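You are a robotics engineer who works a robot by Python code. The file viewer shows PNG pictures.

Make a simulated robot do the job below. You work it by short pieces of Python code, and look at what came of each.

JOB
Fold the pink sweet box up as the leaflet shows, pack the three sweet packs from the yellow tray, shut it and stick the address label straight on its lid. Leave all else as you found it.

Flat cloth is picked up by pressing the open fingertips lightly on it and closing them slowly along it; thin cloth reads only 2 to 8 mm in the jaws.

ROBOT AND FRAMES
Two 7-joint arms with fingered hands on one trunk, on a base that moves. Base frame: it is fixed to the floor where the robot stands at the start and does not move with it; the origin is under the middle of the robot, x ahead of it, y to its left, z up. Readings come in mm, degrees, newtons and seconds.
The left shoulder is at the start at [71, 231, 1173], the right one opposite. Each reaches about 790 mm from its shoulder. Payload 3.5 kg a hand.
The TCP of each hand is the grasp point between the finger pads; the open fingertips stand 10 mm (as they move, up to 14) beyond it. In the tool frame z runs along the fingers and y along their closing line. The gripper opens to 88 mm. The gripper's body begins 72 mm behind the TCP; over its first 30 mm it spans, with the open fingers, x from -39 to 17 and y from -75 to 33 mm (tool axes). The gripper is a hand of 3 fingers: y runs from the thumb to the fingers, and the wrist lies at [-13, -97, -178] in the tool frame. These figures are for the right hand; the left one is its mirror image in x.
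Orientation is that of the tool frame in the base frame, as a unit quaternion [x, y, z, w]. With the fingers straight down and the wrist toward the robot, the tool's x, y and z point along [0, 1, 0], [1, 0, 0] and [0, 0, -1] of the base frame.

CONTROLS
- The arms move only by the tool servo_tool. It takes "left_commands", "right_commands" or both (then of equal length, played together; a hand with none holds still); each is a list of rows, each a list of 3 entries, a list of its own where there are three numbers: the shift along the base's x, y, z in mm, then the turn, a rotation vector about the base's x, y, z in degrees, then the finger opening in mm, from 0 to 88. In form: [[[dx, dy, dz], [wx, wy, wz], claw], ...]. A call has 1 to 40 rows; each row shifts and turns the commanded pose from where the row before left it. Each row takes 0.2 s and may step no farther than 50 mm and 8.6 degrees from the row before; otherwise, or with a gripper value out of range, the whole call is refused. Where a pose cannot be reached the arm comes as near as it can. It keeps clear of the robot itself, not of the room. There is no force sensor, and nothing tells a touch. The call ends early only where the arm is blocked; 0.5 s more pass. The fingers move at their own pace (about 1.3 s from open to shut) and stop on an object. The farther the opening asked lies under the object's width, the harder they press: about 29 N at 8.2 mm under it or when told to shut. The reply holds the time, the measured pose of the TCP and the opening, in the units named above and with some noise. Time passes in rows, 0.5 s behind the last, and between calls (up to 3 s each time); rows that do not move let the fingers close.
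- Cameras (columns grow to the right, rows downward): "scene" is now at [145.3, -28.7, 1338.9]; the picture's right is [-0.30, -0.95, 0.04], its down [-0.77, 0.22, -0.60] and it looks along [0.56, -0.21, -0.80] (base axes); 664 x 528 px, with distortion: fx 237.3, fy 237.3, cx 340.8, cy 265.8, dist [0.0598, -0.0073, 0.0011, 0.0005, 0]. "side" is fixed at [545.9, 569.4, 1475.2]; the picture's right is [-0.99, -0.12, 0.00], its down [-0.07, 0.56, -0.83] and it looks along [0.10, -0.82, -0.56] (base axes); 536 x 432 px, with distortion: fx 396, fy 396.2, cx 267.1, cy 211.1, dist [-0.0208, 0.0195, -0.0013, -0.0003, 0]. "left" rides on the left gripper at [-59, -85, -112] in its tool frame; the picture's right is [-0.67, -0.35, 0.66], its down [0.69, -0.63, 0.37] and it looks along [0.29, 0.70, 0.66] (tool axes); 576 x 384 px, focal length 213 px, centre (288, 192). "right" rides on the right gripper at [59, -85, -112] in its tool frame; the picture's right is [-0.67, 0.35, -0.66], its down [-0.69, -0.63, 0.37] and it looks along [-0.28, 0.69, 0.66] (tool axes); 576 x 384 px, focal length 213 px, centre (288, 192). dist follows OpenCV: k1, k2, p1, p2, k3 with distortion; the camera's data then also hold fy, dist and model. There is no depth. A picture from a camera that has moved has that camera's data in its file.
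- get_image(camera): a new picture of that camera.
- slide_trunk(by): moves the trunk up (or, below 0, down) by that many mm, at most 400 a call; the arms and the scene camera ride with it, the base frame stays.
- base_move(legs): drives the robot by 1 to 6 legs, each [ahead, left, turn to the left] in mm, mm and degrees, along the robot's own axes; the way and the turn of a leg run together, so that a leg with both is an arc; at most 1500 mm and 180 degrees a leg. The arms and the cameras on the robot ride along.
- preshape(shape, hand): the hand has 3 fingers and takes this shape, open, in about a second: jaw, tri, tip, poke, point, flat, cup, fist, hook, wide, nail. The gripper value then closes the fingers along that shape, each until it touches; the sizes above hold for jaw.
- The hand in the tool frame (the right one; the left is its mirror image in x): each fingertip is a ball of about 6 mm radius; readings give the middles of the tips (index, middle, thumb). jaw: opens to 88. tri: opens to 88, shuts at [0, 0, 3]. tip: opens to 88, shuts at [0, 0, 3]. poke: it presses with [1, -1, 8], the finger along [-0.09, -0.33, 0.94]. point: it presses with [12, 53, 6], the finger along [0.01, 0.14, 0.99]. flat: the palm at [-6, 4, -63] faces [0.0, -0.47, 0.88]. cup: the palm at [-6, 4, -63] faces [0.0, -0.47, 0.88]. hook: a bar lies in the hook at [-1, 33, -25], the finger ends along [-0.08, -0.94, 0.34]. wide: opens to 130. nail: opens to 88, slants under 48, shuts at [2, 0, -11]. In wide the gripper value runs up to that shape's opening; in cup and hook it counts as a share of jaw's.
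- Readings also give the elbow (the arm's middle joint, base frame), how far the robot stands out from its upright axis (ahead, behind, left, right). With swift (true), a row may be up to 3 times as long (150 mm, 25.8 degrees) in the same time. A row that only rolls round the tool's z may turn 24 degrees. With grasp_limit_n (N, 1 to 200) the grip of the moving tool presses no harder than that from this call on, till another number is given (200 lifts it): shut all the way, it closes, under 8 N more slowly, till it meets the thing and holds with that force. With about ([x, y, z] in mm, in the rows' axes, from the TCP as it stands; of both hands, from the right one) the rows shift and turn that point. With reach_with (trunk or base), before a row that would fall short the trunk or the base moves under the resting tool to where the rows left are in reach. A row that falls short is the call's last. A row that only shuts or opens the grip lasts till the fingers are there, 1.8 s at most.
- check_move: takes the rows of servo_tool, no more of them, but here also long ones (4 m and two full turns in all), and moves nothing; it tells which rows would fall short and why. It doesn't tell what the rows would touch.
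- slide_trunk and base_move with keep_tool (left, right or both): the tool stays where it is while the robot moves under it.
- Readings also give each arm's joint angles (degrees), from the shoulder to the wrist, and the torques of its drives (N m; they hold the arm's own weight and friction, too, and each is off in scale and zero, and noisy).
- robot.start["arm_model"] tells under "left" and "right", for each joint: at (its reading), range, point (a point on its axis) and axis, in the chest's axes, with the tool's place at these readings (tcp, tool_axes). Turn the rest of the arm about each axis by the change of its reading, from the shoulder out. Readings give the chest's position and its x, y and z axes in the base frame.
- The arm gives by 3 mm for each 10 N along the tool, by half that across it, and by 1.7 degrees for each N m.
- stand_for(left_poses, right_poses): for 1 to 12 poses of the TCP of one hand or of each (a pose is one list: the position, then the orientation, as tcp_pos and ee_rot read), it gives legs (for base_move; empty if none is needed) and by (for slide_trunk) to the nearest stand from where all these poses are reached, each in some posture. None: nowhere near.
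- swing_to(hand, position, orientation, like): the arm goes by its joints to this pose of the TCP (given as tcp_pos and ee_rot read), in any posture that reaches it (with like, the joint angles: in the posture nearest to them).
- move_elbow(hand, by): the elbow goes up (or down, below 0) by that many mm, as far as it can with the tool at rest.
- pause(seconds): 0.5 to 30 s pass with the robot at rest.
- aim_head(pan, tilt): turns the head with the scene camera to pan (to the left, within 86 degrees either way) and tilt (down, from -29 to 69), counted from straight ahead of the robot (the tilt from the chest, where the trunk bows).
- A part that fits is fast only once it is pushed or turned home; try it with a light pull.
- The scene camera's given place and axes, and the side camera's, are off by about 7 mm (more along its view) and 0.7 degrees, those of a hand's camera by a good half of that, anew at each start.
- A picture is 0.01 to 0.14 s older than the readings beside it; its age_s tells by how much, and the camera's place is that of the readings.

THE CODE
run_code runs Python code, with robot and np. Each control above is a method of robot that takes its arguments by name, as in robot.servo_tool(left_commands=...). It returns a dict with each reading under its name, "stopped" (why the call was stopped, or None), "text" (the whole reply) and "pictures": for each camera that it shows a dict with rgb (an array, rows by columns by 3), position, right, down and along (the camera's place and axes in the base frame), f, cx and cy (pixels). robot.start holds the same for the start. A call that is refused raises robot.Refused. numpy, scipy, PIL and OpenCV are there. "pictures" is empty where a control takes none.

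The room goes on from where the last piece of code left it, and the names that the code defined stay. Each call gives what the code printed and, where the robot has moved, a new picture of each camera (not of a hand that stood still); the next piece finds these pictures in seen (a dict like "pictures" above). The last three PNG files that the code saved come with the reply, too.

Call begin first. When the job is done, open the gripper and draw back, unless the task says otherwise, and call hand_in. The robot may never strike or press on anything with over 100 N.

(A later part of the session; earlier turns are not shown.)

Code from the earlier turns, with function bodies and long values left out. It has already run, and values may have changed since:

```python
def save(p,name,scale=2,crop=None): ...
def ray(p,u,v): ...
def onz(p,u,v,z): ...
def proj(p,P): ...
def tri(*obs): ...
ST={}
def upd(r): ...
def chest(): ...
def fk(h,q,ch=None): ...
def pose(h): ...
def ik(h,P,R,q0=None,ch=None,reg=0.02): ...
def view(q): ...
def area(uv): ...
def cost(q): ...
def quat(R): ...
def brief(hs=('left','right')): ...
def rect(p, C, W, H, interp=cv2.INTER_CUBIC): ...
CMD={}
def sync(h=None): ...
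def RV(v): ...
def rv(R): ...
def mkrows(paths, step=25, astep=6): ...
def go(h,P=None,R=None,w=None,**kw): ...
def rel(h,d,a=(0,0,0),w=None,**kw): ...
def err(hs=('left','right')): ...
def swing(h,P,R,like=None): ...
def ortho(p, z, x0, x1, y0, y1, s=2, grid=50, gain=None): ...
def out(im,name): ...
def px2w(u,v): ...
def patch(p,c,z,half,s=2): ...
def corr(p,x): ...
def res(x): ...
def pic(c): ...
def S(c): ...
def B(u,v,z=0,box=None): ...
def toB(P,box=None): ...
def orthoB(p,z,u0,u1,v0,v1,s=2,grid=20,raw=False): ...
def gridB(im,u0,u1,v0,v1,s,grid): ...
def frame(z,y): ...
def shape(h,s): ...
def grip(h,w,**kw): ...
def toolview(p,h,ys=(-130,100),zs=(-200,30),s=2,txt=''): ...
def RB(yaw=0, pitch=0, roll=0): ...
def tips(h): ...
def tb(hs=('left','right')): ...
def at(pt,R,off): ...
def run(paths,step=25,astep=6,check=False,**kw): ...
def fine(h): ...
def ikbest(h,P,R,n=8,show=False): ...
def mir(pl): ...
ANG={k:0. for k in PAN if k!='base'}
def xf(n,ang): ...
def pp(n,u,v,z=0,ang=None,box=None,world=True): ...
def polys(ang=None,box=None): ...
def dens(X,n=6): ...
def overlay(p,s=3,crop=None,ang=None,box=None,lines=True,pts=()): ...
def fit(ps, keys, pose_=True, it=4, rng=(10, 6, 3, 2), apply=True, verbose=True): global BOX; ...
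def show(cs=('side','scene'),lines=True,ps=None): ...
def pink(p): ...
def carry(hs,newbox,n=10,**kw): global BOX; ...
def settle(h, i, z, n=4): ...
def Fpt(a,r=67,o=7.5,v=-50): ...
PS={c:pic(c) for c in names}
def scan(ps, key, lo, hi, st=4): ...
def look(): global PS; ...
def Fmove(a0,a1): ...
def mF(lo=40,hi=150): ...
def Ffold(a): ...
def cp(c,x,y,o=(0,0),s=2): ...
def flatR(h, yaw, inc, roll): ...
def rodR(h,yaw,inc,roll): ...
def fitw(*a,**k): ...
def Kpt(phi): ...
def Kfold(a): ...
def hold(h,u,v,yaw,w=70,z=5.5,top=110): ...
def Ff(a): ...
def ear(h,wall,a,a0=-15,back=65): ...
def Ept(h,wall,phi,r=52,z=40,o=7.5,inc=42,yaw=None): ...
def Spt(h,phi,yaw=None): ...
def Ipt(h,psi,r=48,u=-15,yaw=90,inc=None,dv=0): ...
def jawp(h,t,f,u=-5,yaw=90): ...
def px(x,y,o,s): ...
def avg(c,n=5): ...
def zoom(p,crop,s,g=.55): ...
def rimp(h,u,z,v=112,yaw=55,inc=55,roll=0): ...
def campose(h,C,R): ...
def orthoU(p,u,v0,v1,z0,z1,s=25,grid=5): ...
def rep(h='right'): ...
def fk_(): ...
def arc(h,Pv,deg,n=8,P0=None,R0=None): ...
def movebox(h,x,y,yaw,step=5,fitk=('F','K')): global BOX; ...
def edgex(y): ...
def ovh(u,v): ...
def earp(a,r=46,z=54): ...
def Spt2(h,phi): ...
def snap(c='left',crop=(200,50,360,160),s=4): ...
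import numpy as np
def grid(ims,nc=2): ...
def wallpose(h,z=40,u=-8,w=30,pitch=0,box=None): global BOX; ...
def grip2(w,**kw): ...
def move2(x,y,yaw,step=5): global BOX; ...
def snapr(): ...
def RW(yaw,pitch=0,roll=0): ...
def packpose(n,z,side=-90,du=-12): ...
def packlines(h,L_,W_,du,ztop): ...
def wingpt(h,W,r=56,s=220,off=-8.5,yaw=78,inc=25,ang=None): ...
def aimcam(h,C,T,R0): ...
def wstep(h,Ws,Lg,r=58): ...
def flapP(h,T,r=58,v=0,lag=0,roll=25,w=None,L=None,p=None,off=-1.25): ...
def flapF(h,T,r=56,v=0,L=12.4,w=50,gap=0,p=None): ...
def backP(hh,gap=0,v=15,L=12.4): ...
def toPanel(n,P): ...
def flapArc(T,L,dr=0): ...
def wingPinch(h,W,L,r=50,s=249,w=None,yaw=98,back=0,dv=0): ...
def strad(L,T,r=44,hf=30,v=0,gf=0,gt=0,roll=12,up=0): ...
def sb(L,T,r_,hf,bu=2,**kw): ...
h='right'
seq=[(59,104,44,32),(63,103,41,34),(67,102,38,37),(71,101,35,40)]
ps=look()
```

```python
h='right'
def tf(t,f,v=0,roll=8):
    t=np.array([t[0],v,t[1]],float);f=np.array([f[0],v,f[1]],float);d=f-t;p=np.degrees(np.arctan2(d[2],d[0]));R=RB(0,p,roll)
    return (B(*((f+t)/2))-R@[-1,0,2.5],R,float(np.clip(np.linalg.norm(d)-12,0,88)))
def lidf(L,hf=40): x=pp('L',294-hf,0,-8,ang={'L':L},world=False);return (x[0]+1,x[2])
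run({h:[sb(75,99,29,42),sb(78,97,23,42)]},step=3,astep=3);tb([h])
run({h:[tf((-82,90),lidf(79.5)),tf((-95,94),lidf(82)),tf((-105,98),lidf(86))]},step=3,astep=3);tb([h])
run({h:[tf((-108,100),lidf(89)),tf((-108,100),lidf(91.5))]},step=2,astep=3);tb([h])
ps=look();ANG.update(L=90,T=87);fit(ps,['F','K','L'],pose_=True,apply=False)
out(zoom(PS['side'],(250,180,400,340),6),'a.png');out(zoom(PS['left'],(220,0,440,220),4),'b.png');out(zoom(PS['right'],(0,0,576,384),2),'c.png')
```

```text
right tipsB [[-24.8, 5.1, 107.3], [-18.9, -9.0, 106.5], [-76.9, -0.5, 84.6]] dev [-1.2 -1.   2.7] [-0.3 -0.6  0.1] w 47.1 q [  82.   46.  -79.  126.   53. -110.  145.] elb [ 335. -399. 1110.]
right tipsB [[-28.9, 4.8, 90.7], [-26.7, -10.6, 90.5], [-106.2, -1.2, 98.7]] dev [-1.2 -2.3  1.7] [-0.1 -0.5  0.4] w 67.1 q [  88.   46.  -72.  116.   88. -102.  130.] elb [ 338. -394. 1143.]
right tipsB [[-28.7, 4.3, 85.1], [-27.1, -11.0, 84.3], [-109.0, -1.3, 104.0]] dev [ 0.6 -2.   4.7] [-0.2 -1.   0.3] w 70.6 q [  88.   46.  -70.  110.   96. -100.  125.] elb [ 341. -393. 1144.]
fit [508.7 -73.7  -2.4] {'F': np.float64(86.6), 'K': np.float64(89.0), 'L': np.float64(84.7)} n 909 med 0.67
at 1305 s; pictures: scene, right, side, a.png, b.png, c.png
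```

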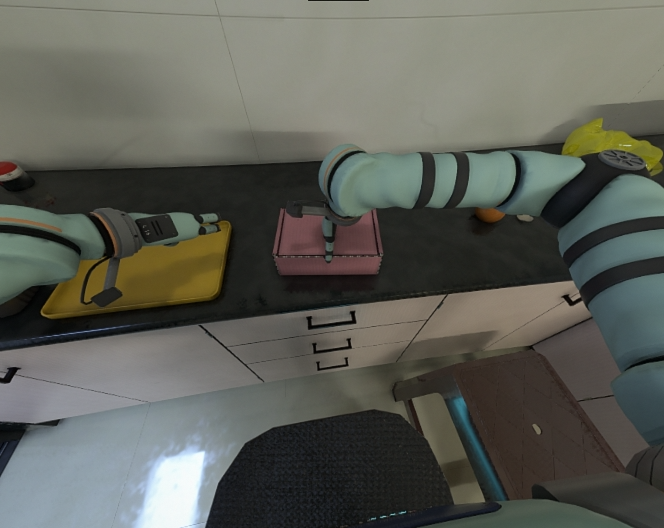

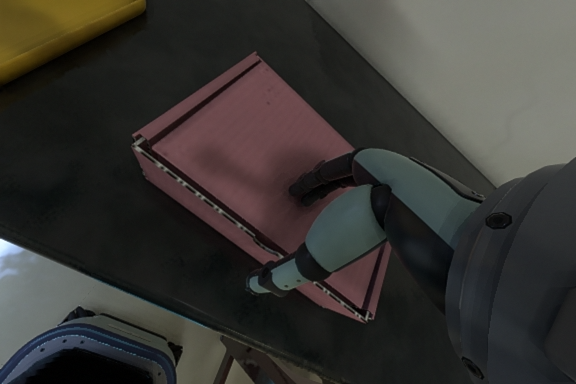

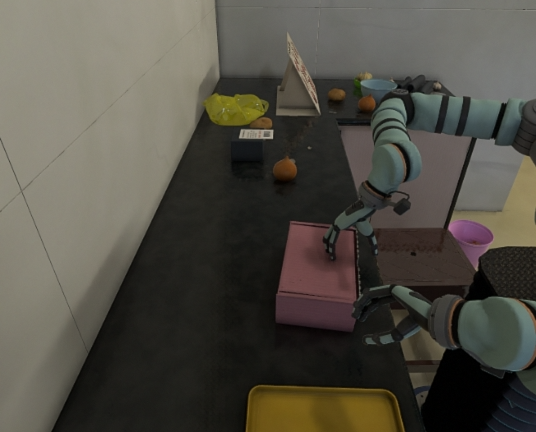

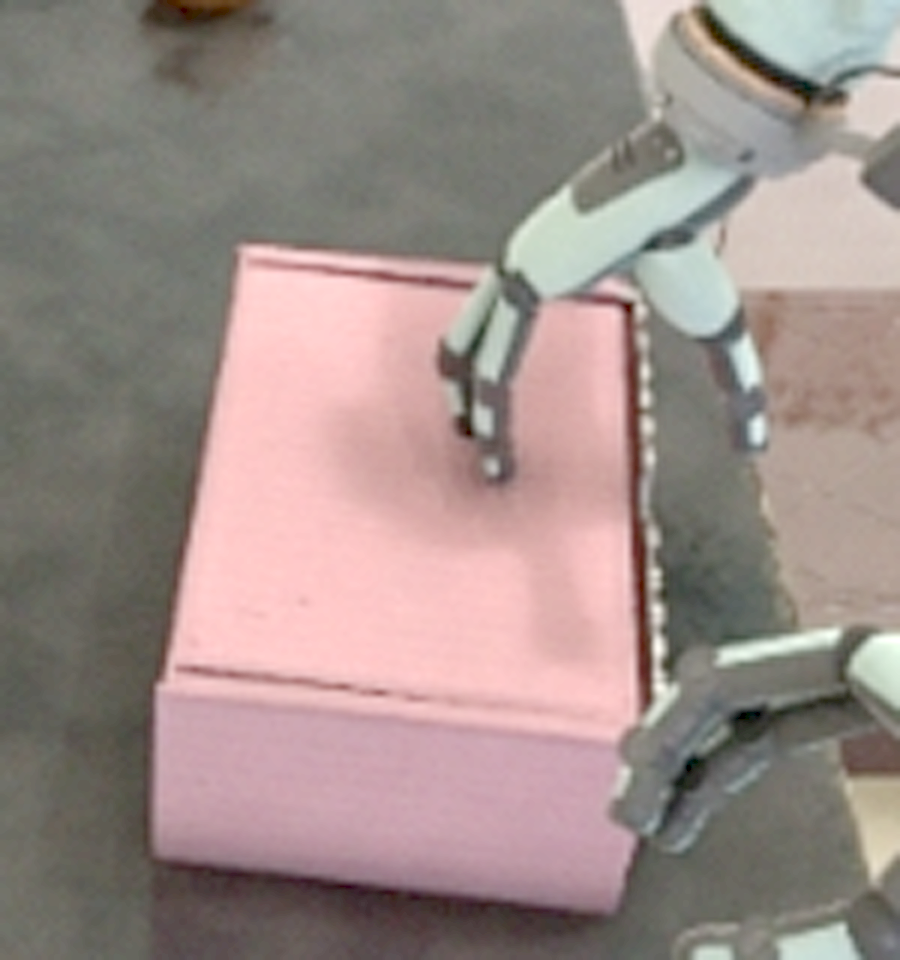

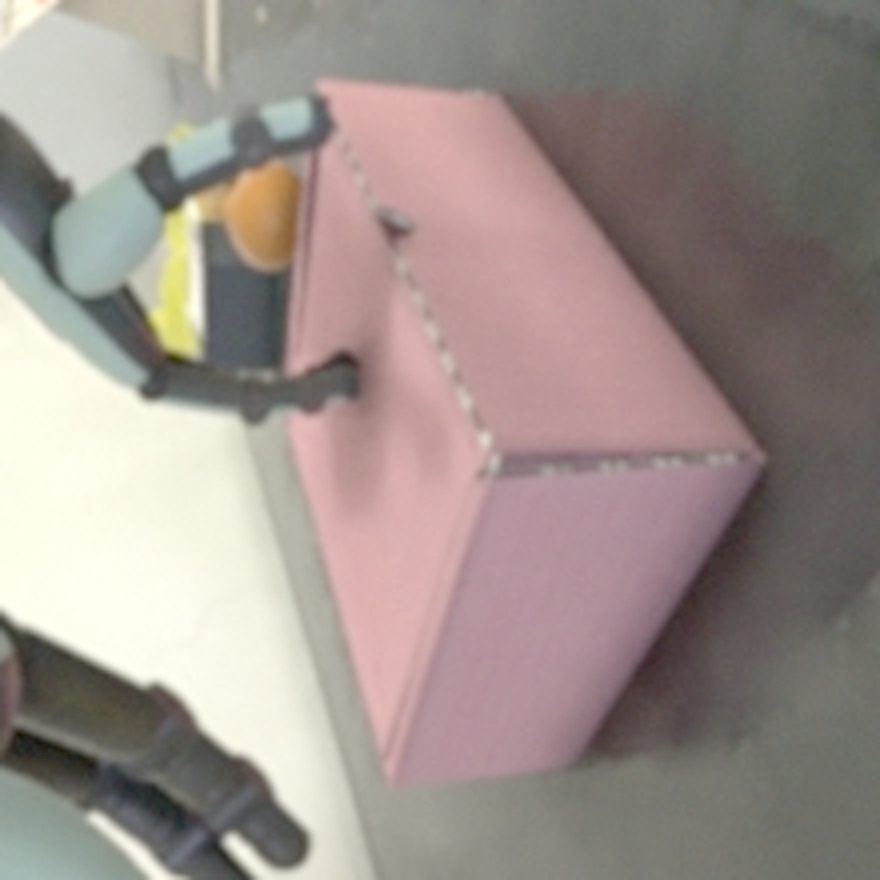

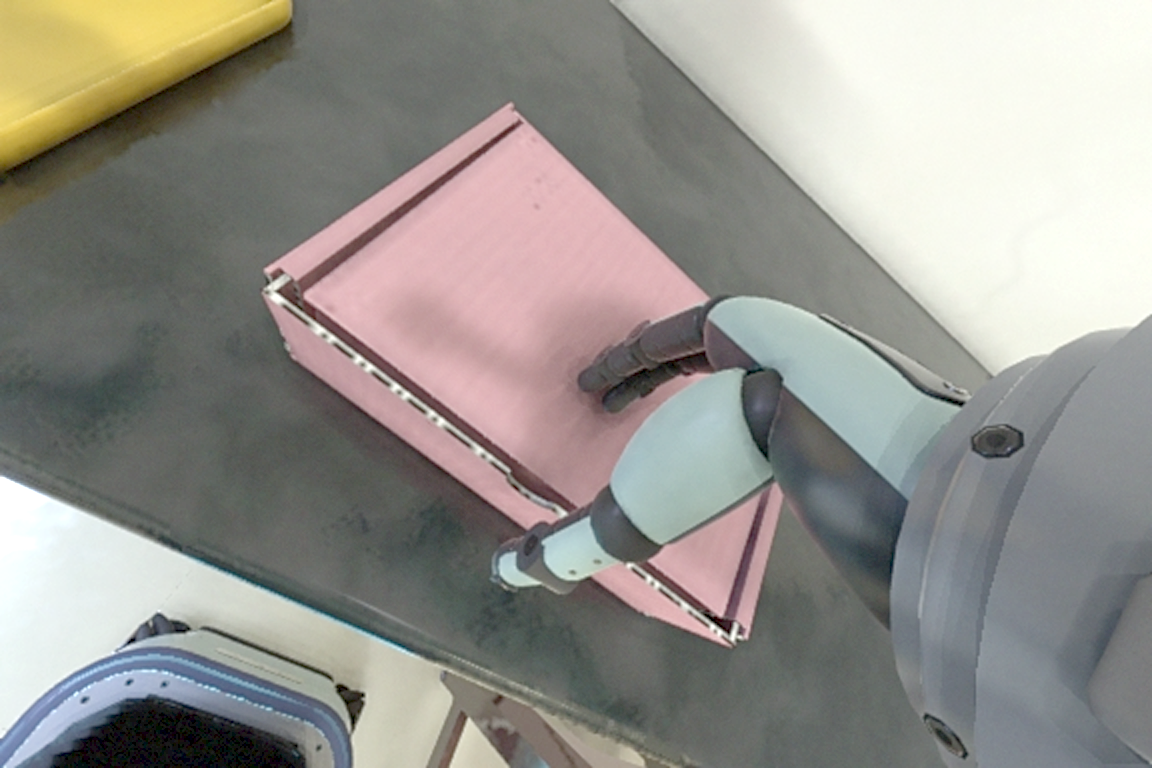

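```python
h='right'
BOX=[508.8,-73.7,-2.3]
f=lidf(91)
run({h:[tf((-104,80),f),tf((-98,60),f)]},step=3,astep=3);tb([h])
for ut in (-90,-86,-83,-81):
    go(h,*tf((ut,58),f),step=2);tb([h])
a=zoom(avg('left',3),(270,0,420,150),6)
go(h,*tf((-98,60),f),step=2)
b=zoom(avg('left',3),(270,0,420,150),6)
go(h,CMD[h][0]+[0,0,8],step=1.5);go(h,CMD[h][0]+[0,0,55],step=10)
upd(robot.pause(seconds=2))
c=zoom(avg('left',3),(270,0,420,150),6)
ps=look();fit(ps,['F','K','L'],pose_=True,apply=False)
out(grid([a,b,c])[::2,::2].copy(),'a.png');out(zoom(PS['side'],(250,180,400,340),6),'b.png');out(zoom(PS['right'],(0,0,576,384),2),'c.png')
```

```text
right tipsB [[-27.9, 4.7, 85.7], [-28.7, -9.0, 82.9], [-98.9, 0.1, 63.6]] dev [ 0.1 -1.3  3.6] [-0.3 -0.5 -0. ] w 60.7 q [  83.   43.  -81.  125.   61. -114.  148.] elb [ 335. -386. 1110.]
right tipsB [[-31.0, 4.0, 84.1], [-29.4, -9.6, 83.1], [-90.4, -1.1, 60.6]] dev [-1.4 -2.1  2.8] [-0.5 -0.5  0.1] w 52.1 q [  82.   42.  -82.  125.   57. -116.  149.] elb [ 338. -382. 1102.]
right tipsB [[-34.6, 5.5, 81.4], [-29.4, -9.3, 83.0], [-84.7, -0.5, 61.5]] dev [-2.4 -1.5  2.9] [-0.2 -0.6  0.1] w 45.8 q [  82.   42.  -82.  125.   55. -116.  149.] elb [ 338. -383. 1098.]
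right tipsB [[-30.3, 3.5, 86.0], [-29.8, -9.9, 83.2], [-85.8, -1.4, 60.2]] dev [-1.7 -2.3  4.1] [-0.4 -0.5  0.2] w 47.7 q [  82.   42.  -82.  125.   54. -117.  149.] elb [ 338. -385. 1099.]
right tipsB [[-35.0, 4.2, 80.8], [-28.8, -9.6, 80.8], [-80.3, -1.4, 61.3]] dev [-1.5 -2.   1.4] [-0.6 -0.5  0.2] w 40.4 q [  81.   42.  -83.  125.   53. -117.  149.] elb [ 337. -384. 1096.]
fit [509.1 -73.4  -2.1] {'F': np.float64(91.5), 'K': np.float64(89.5), 'L': np.float64(99.0)} n 918 med 0.79
at 1317 s; pictures: scene, right, side, a.png, b.png, c.png
```

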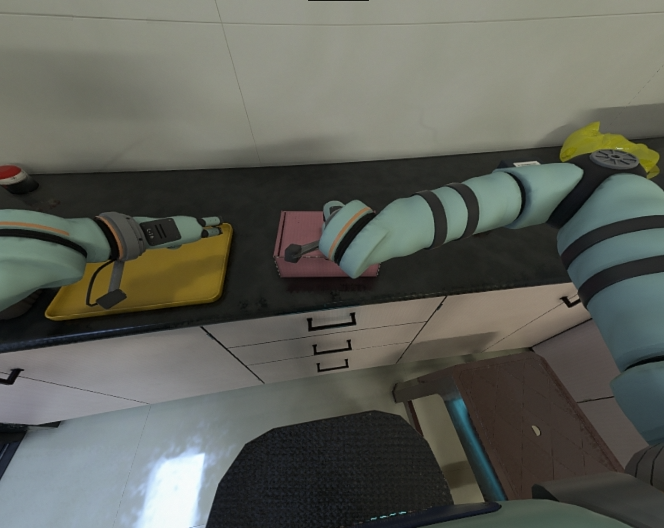

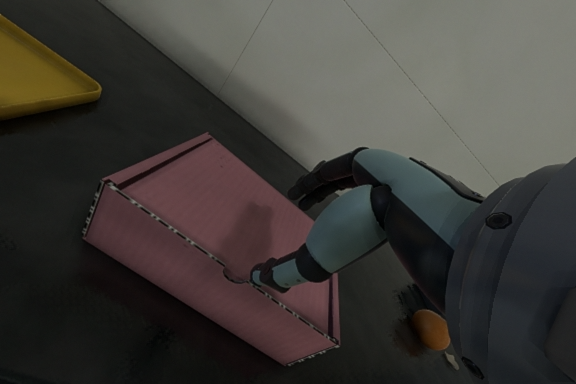

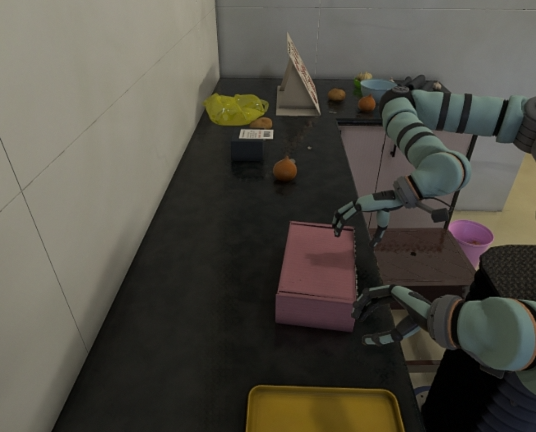

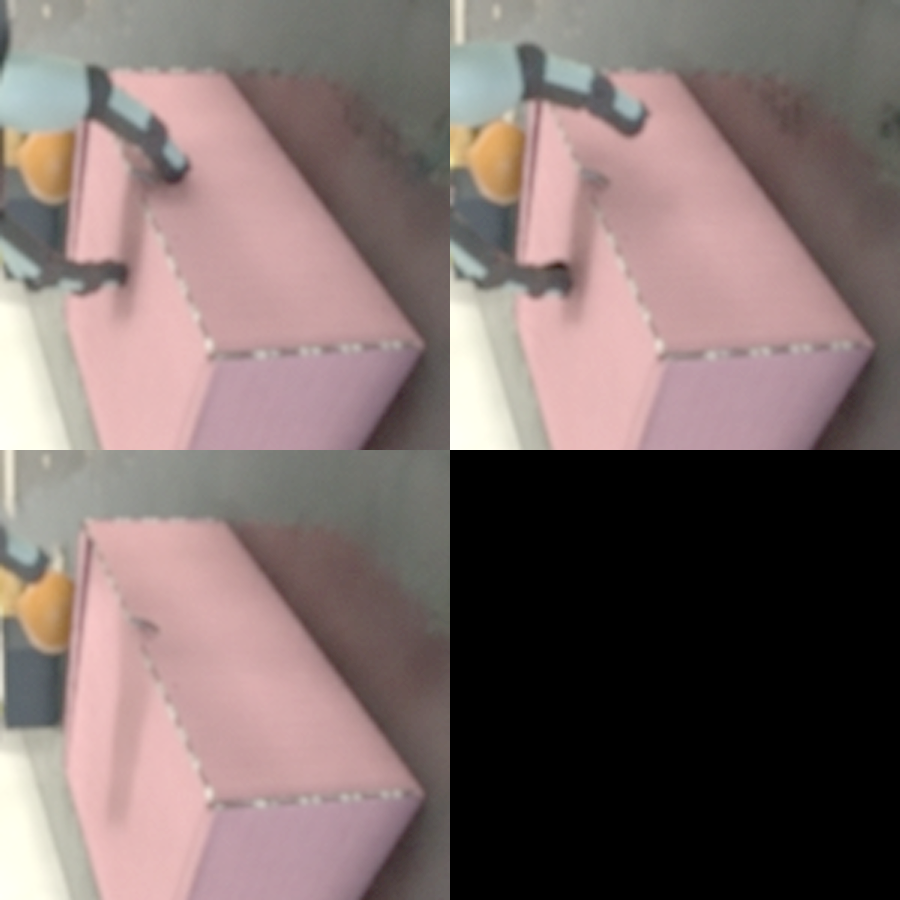

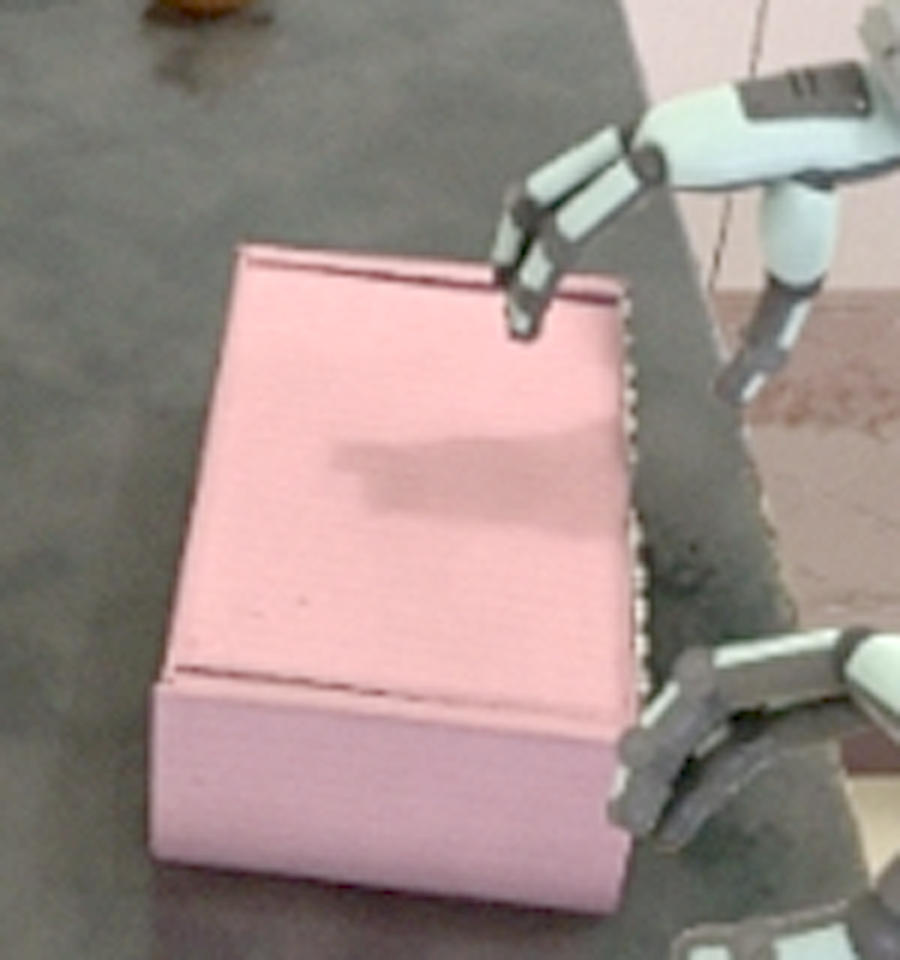

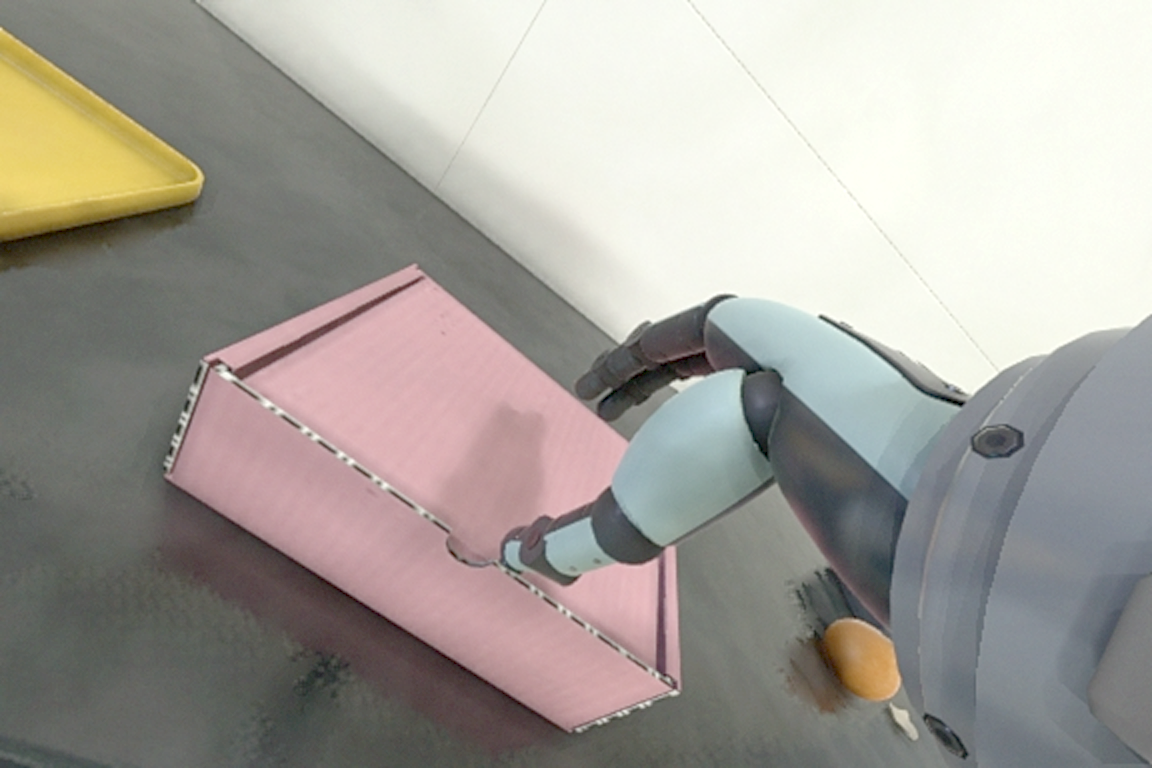

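```python
ANG.update(F=90.5,K=89.5,L=91.5,T=88,Wl=89,Wr=89)
run({'right':[(B(-20,-120,190),RB(10,10,10),50),(np.array([520,-380,1040.]),RW(10,5),40)],'left':[(B(-40,200,190),RB(-70,15,20),26),(B(-20,230,200),RB(-55,20),26)]},step=25)
r=upd(robot.base_move(legs=[[70,-10,0]],keep_tool='both'));print(r['stopped'],r['robot x, y, heading']);sync('left');sync('right')
upd(robot.aim_head(pan=-38,tilt=35))
h='right'
P=np.array([630,-590,1010.]);R=RW(-25,5);q,e=ik(h,P,R);print(q.round(0),e)
go(h,P,R,0,step=25);
pA=avg('right',4);sA=avg('scene',4);sdA=avg('side',4);brief(['right'])
out(zoom(pA,(0,0,576,384),2),'a.png')
c=proj(sA,np.array([[730,-690,910.]]))[0];out(zoom(sA,(int(c[0]-70),int(c[1]-60),int(c[0]+70),int(c[1]+60)),7),'b.png')
out(zoom(sdA,(215,110,305,190),10),'c.png')
```

```text
None [24.7, -76.3, 4.5]
[ 70.  95. -65.  83.  89. -61.  63.] 0.008557966373937522
right [ 630.6 -586.3 1006.3] [0.843, 0.536, 0.022, 0.035] w 0.0 q [67.7, 94.6, -62.1, 84.3, 88.1, -62.5, 64.5] elb [240.0, -577.3, 1198.0]
t 1326.8 stopped None chest [42.2, -75.3, 1141.1] [0.9857, 0.0772, -0.1499] base [24.6, -76.3, 4.5]
at 1327 s; pictures: scene, right, left, side, a.png, b.png, c.png
```

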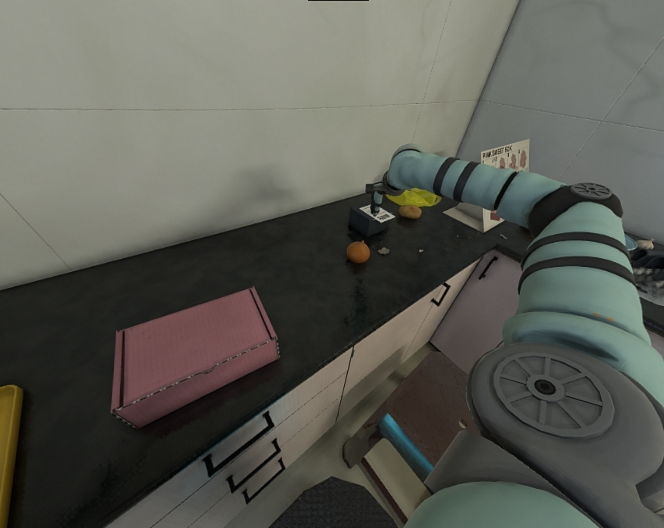

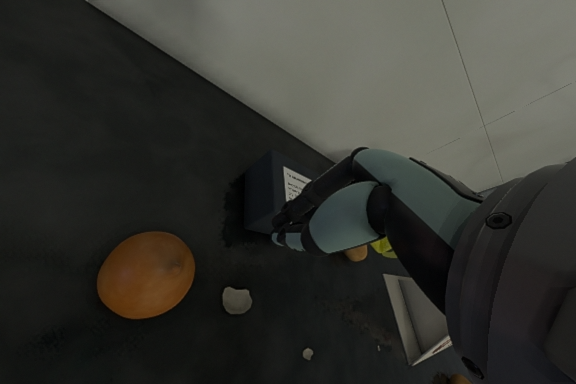

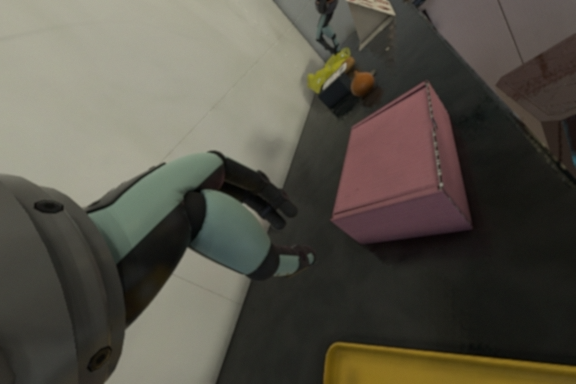

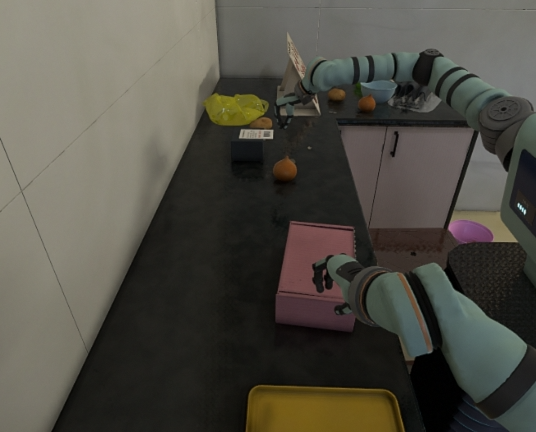

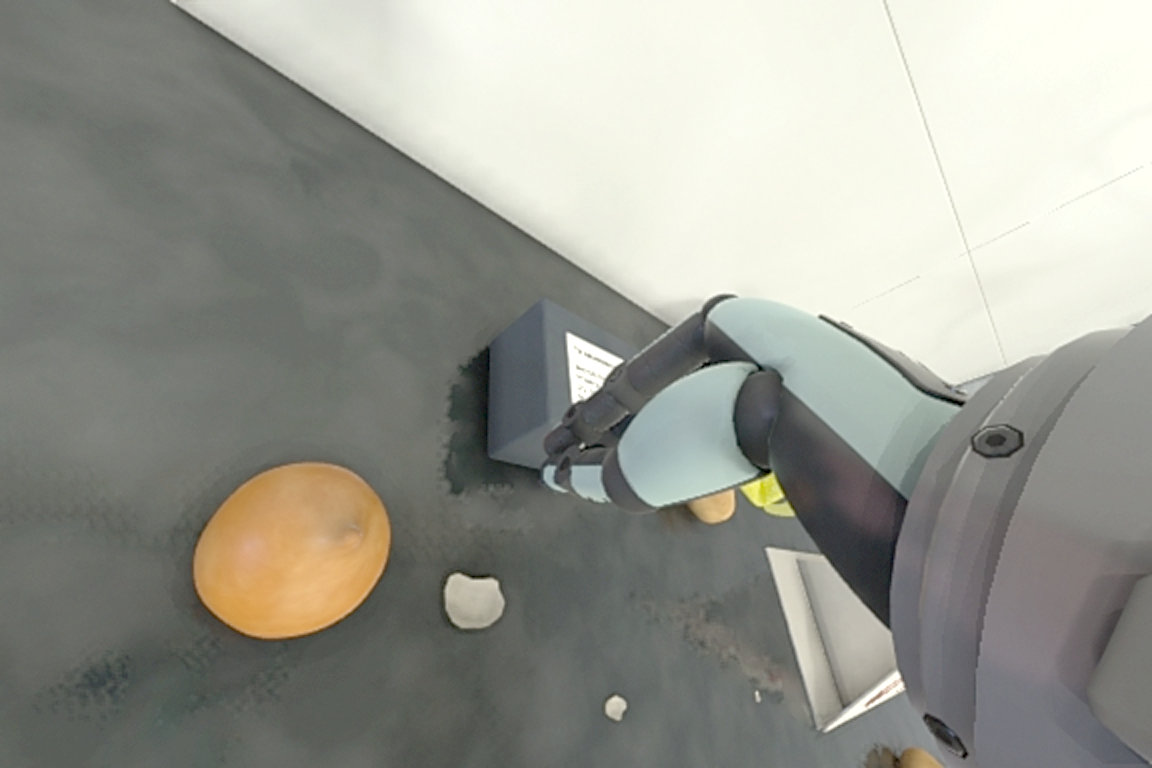

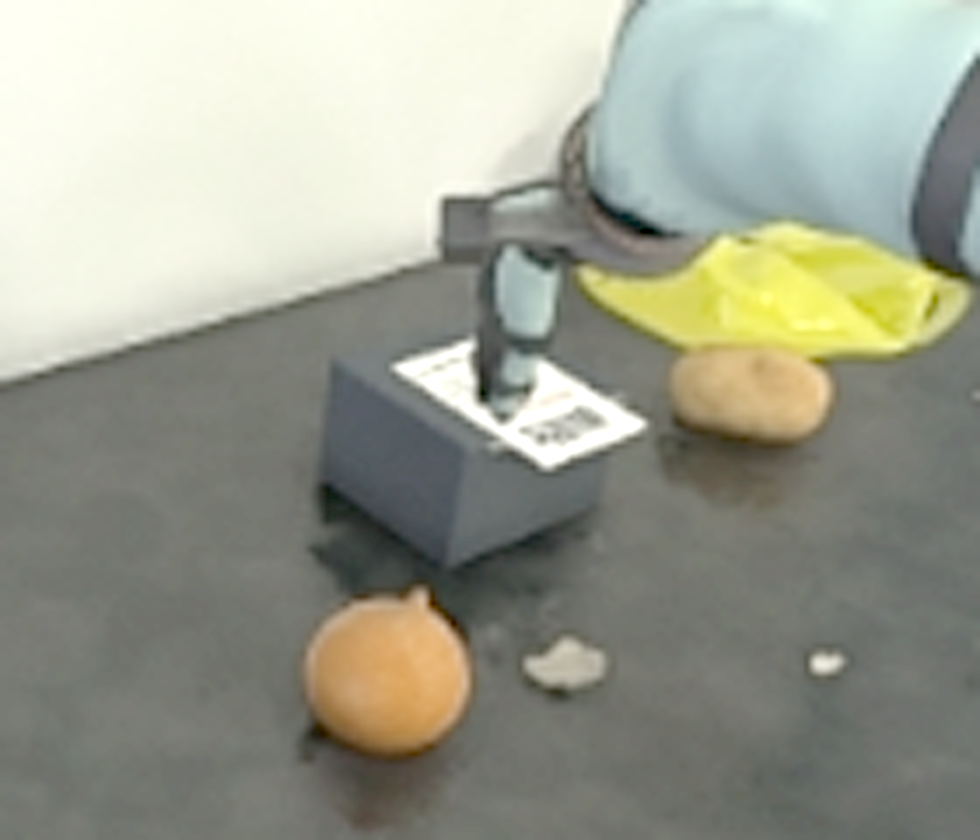

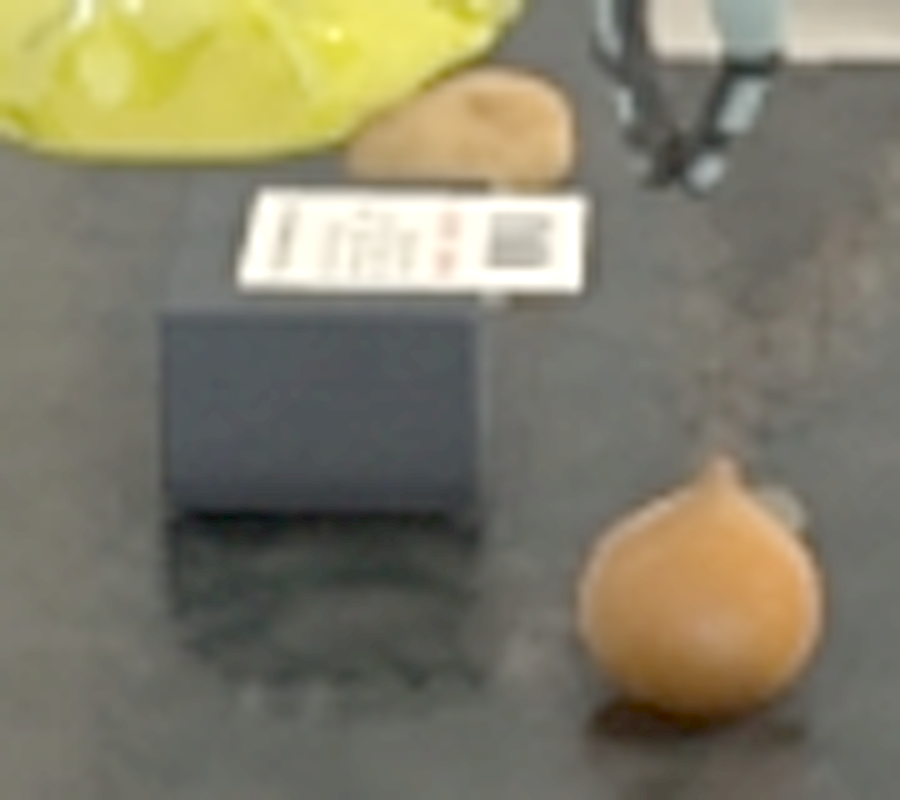

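```python
import inspect
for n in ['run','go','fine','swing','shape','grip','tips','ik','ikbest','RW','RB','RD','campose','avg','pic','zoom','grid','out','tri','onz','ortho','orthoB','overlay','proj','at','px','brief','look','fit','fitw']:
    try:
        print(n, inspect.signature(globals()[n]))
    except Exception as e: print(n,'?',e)
brief()
s_=avg('scene',4); sd_=avg('side',4); r_=avg('right',4)
out(zoom(s_,(0,0,664,528),2),'a.png'); out(zoom(sd_,(0,0,536,432),2),'b.png'); out(zoom(r_,(0,0,576,384),2),'c.png')
```

```text
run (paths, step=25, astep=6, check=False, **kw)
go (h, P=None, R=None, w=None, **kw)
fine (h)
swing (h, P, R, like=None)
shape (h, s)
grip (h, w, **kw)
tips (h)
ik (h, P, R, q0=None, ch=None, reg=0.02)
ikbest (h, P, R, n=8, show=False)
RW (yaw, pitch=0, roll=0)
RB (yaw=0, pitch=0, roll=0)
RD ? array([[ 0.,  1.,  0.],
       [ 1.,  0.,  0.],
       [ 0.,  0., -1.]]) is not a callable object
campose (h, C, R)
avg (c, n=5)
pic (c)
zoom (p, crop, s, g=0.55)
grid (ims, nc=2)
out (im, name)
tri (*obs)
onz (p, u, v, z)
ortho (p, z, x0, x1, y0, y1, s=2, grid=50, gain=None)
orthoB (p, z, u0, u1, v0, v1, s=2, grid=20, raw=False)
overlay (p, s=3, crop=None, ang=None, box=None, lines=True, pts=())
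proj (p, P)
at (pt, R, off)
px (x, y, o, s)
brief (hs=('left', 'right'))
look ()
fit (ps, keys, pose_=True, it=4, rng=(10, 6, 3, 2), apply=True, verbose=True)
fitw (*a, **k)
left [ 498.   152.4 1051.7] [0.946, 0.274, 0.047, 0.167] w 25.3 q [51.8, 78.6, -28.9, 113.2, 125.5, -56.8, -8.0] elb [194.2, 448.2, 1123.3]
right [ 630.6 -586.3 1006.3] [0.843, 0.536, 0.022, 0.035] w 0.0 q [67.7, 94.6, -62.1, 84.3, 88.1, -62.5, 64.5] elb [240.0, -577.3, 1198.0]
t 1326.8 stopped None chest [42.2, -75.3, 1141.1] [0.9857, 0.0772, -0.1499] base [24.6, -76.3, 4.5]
at 1327 s; pictures: a.png, b.png, c.png
```

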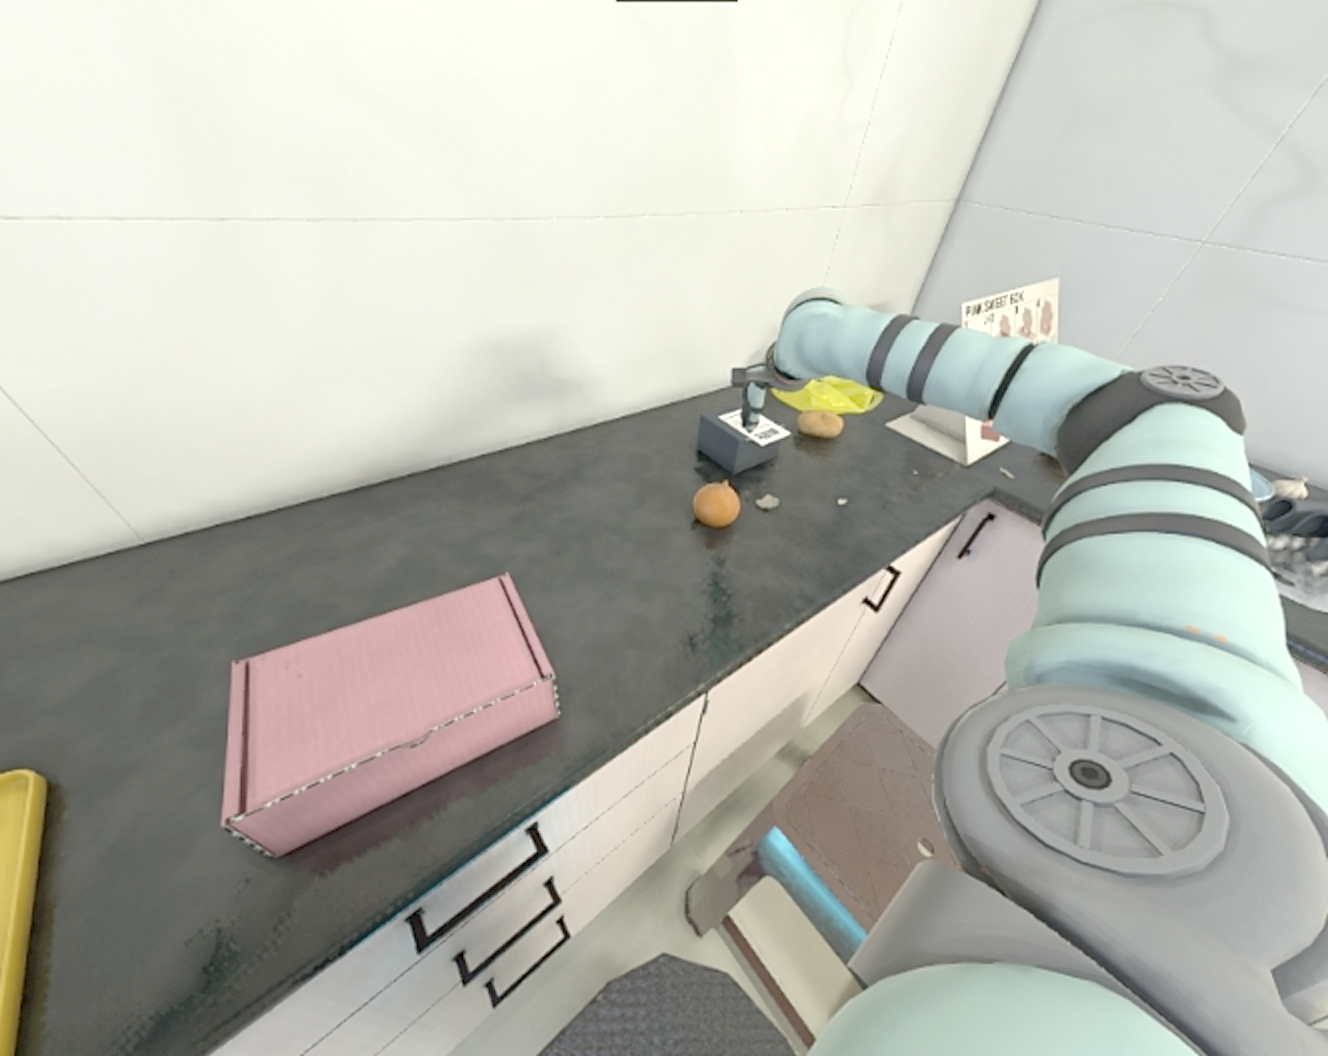

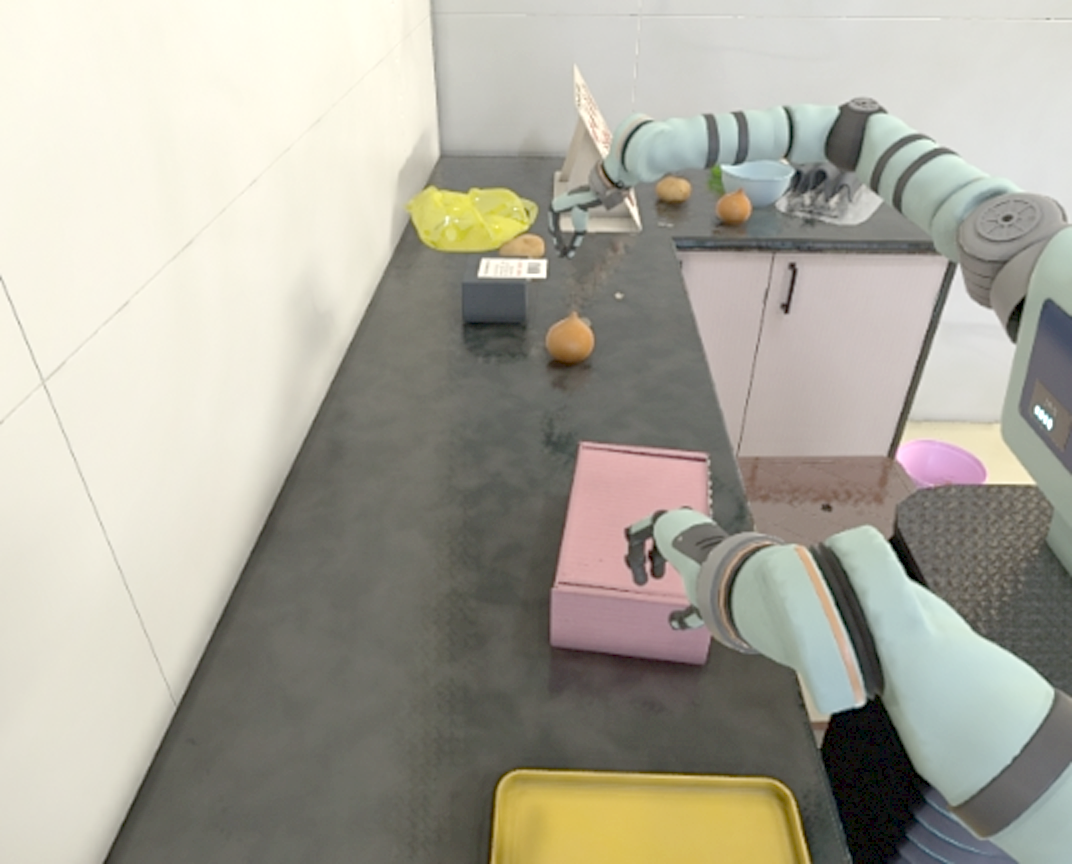

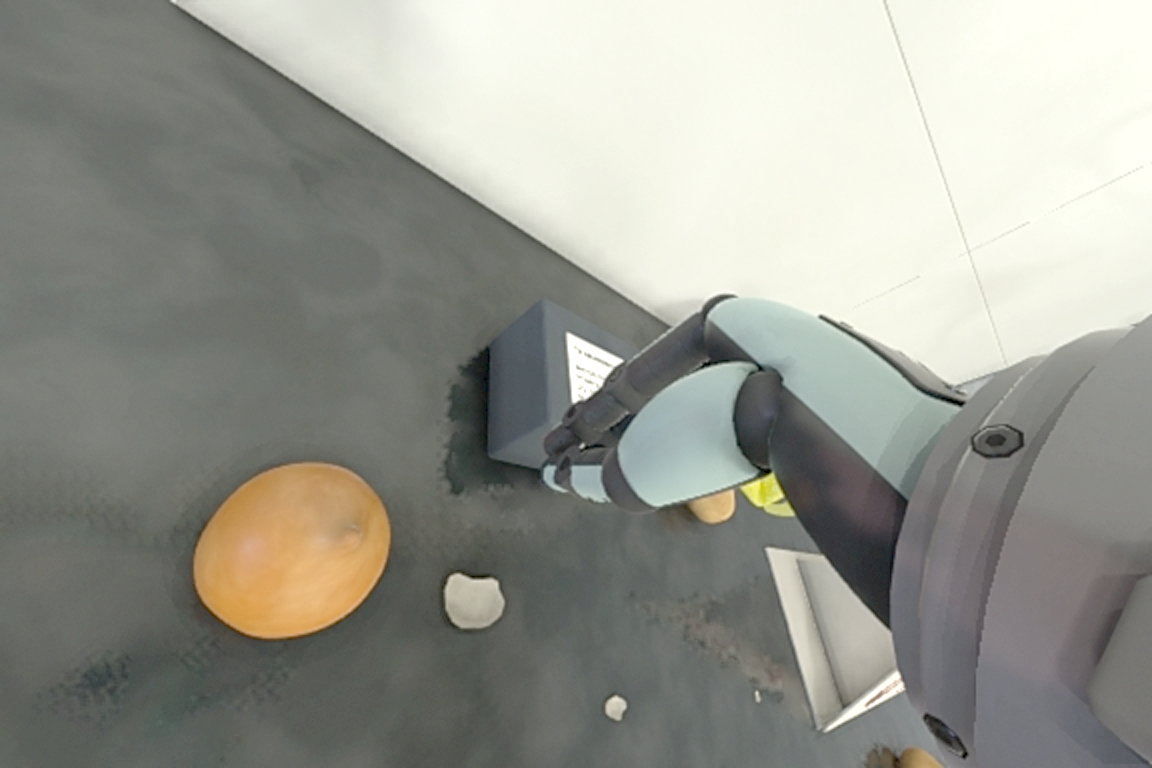

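```python
LC=np.array([730,-690,927.])
q0=ST['right_joints'] if 'right_joints' in ST else None
print([k for k in ST.keys()])
for yaw in (-25,-40,-55):
  for pitch in (20,35,50):
    R=RW(yaw,pitch)
    P=LC-R@np.array([75,10,75.])
    q,e=ik('right',P,R)
    print(yaw,pitch,P.round(),np.round(q),np.round(e,1))
```

```text
['stopped', 'time', 'left_tcp_pos', 'left_ee_rot', 'left_width', 'left_shape', 'left_fingertips', 'left_joint angles', 'left_joint torques', 'left_elbow', 'right_tcp_pos', 'right_ee_rot', 'right_width', 'right_shape', 'right_fingertips', 'right_joint angles', 'right_joint torques', 'right_elbow', 'trunk travel left (down, up)', 'robot x, y, heading', 'stands out', 'chest position', 'chest axes', 'head pan, tilt', "left joints allow a turn about the tool's z of", "right joints allow a turn about the tool's z of", 'right hand out of reach, approached as far as the arm can', 'left hand out of reach, approached as far as the arm can']
-25 20 [ 667. -743.  994.] [ 58.  85. -55.  47.  95. -33.  21.] 0.0
-25 35 [ 652. -736.  983.] [ 31.  88. -33.  66.  36. -18.  71.] 0.0
-25 50 [ 640. -731.  968.] [ 15.  57.  16.  71.  17. -16.  43.] 0.0
-40 20 [ 655. -725.  994.] [ 62.  89. -64.  63.  66. -45.  71.] 0.0
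-40 35 [ 643. -715.  983.] [ 46.  92. -55.  79.  28. -46. 109.] 0.0
-40 50 [ 633. -706.  968.] [ 40.  90. -59.  84.   2. -60. 140.] 0.0
-55 20 [ 648. -704.  994.] [ 66.  86. -65.  69.  61. -68.  97.] 0.0
-55 35 [ 639. -691.  983.] [ 56.  88. -62.  82.  39. -75. 121.] 0.0
-55 50 [ 632. -681.  968.] [ 49.  84. -62.  86.  22. -87. 139.] 0.0
at 1327 s; pictures: none, as the robot has not moved
```

```python
sync('right')
R=RW(-40,20);P=np.array([655,-725,1000.])
go('right',P,R,0,step=20,astep=4)
robot.pause(seconds=0.5)
l1=avg('right',6); brief(('right',))
out(zoom(l1,(0,0,576,384),2),'a.png')
out(ortho(l1,927,640,850,-800,-590,s=4,grid=20),'b.png')
```

```text
right [ 657.6 -727.9 1003.7] [0.891, 0.419, 0.074, 0.157] w 0.0 q [62.2, 89.0, -63.3, 62.5, 66.9, -44.9, 69.5] elb [249.8, -573.2, 1177.0]
t 1329.0 stopped None chest [40.1, -75.4, 1146.6] [0.9866, 0.0773, -0.144] base [24.6, -76.3, 4.5]
at 1330 s; pictures: scene, right, side, a.png, b.png
```

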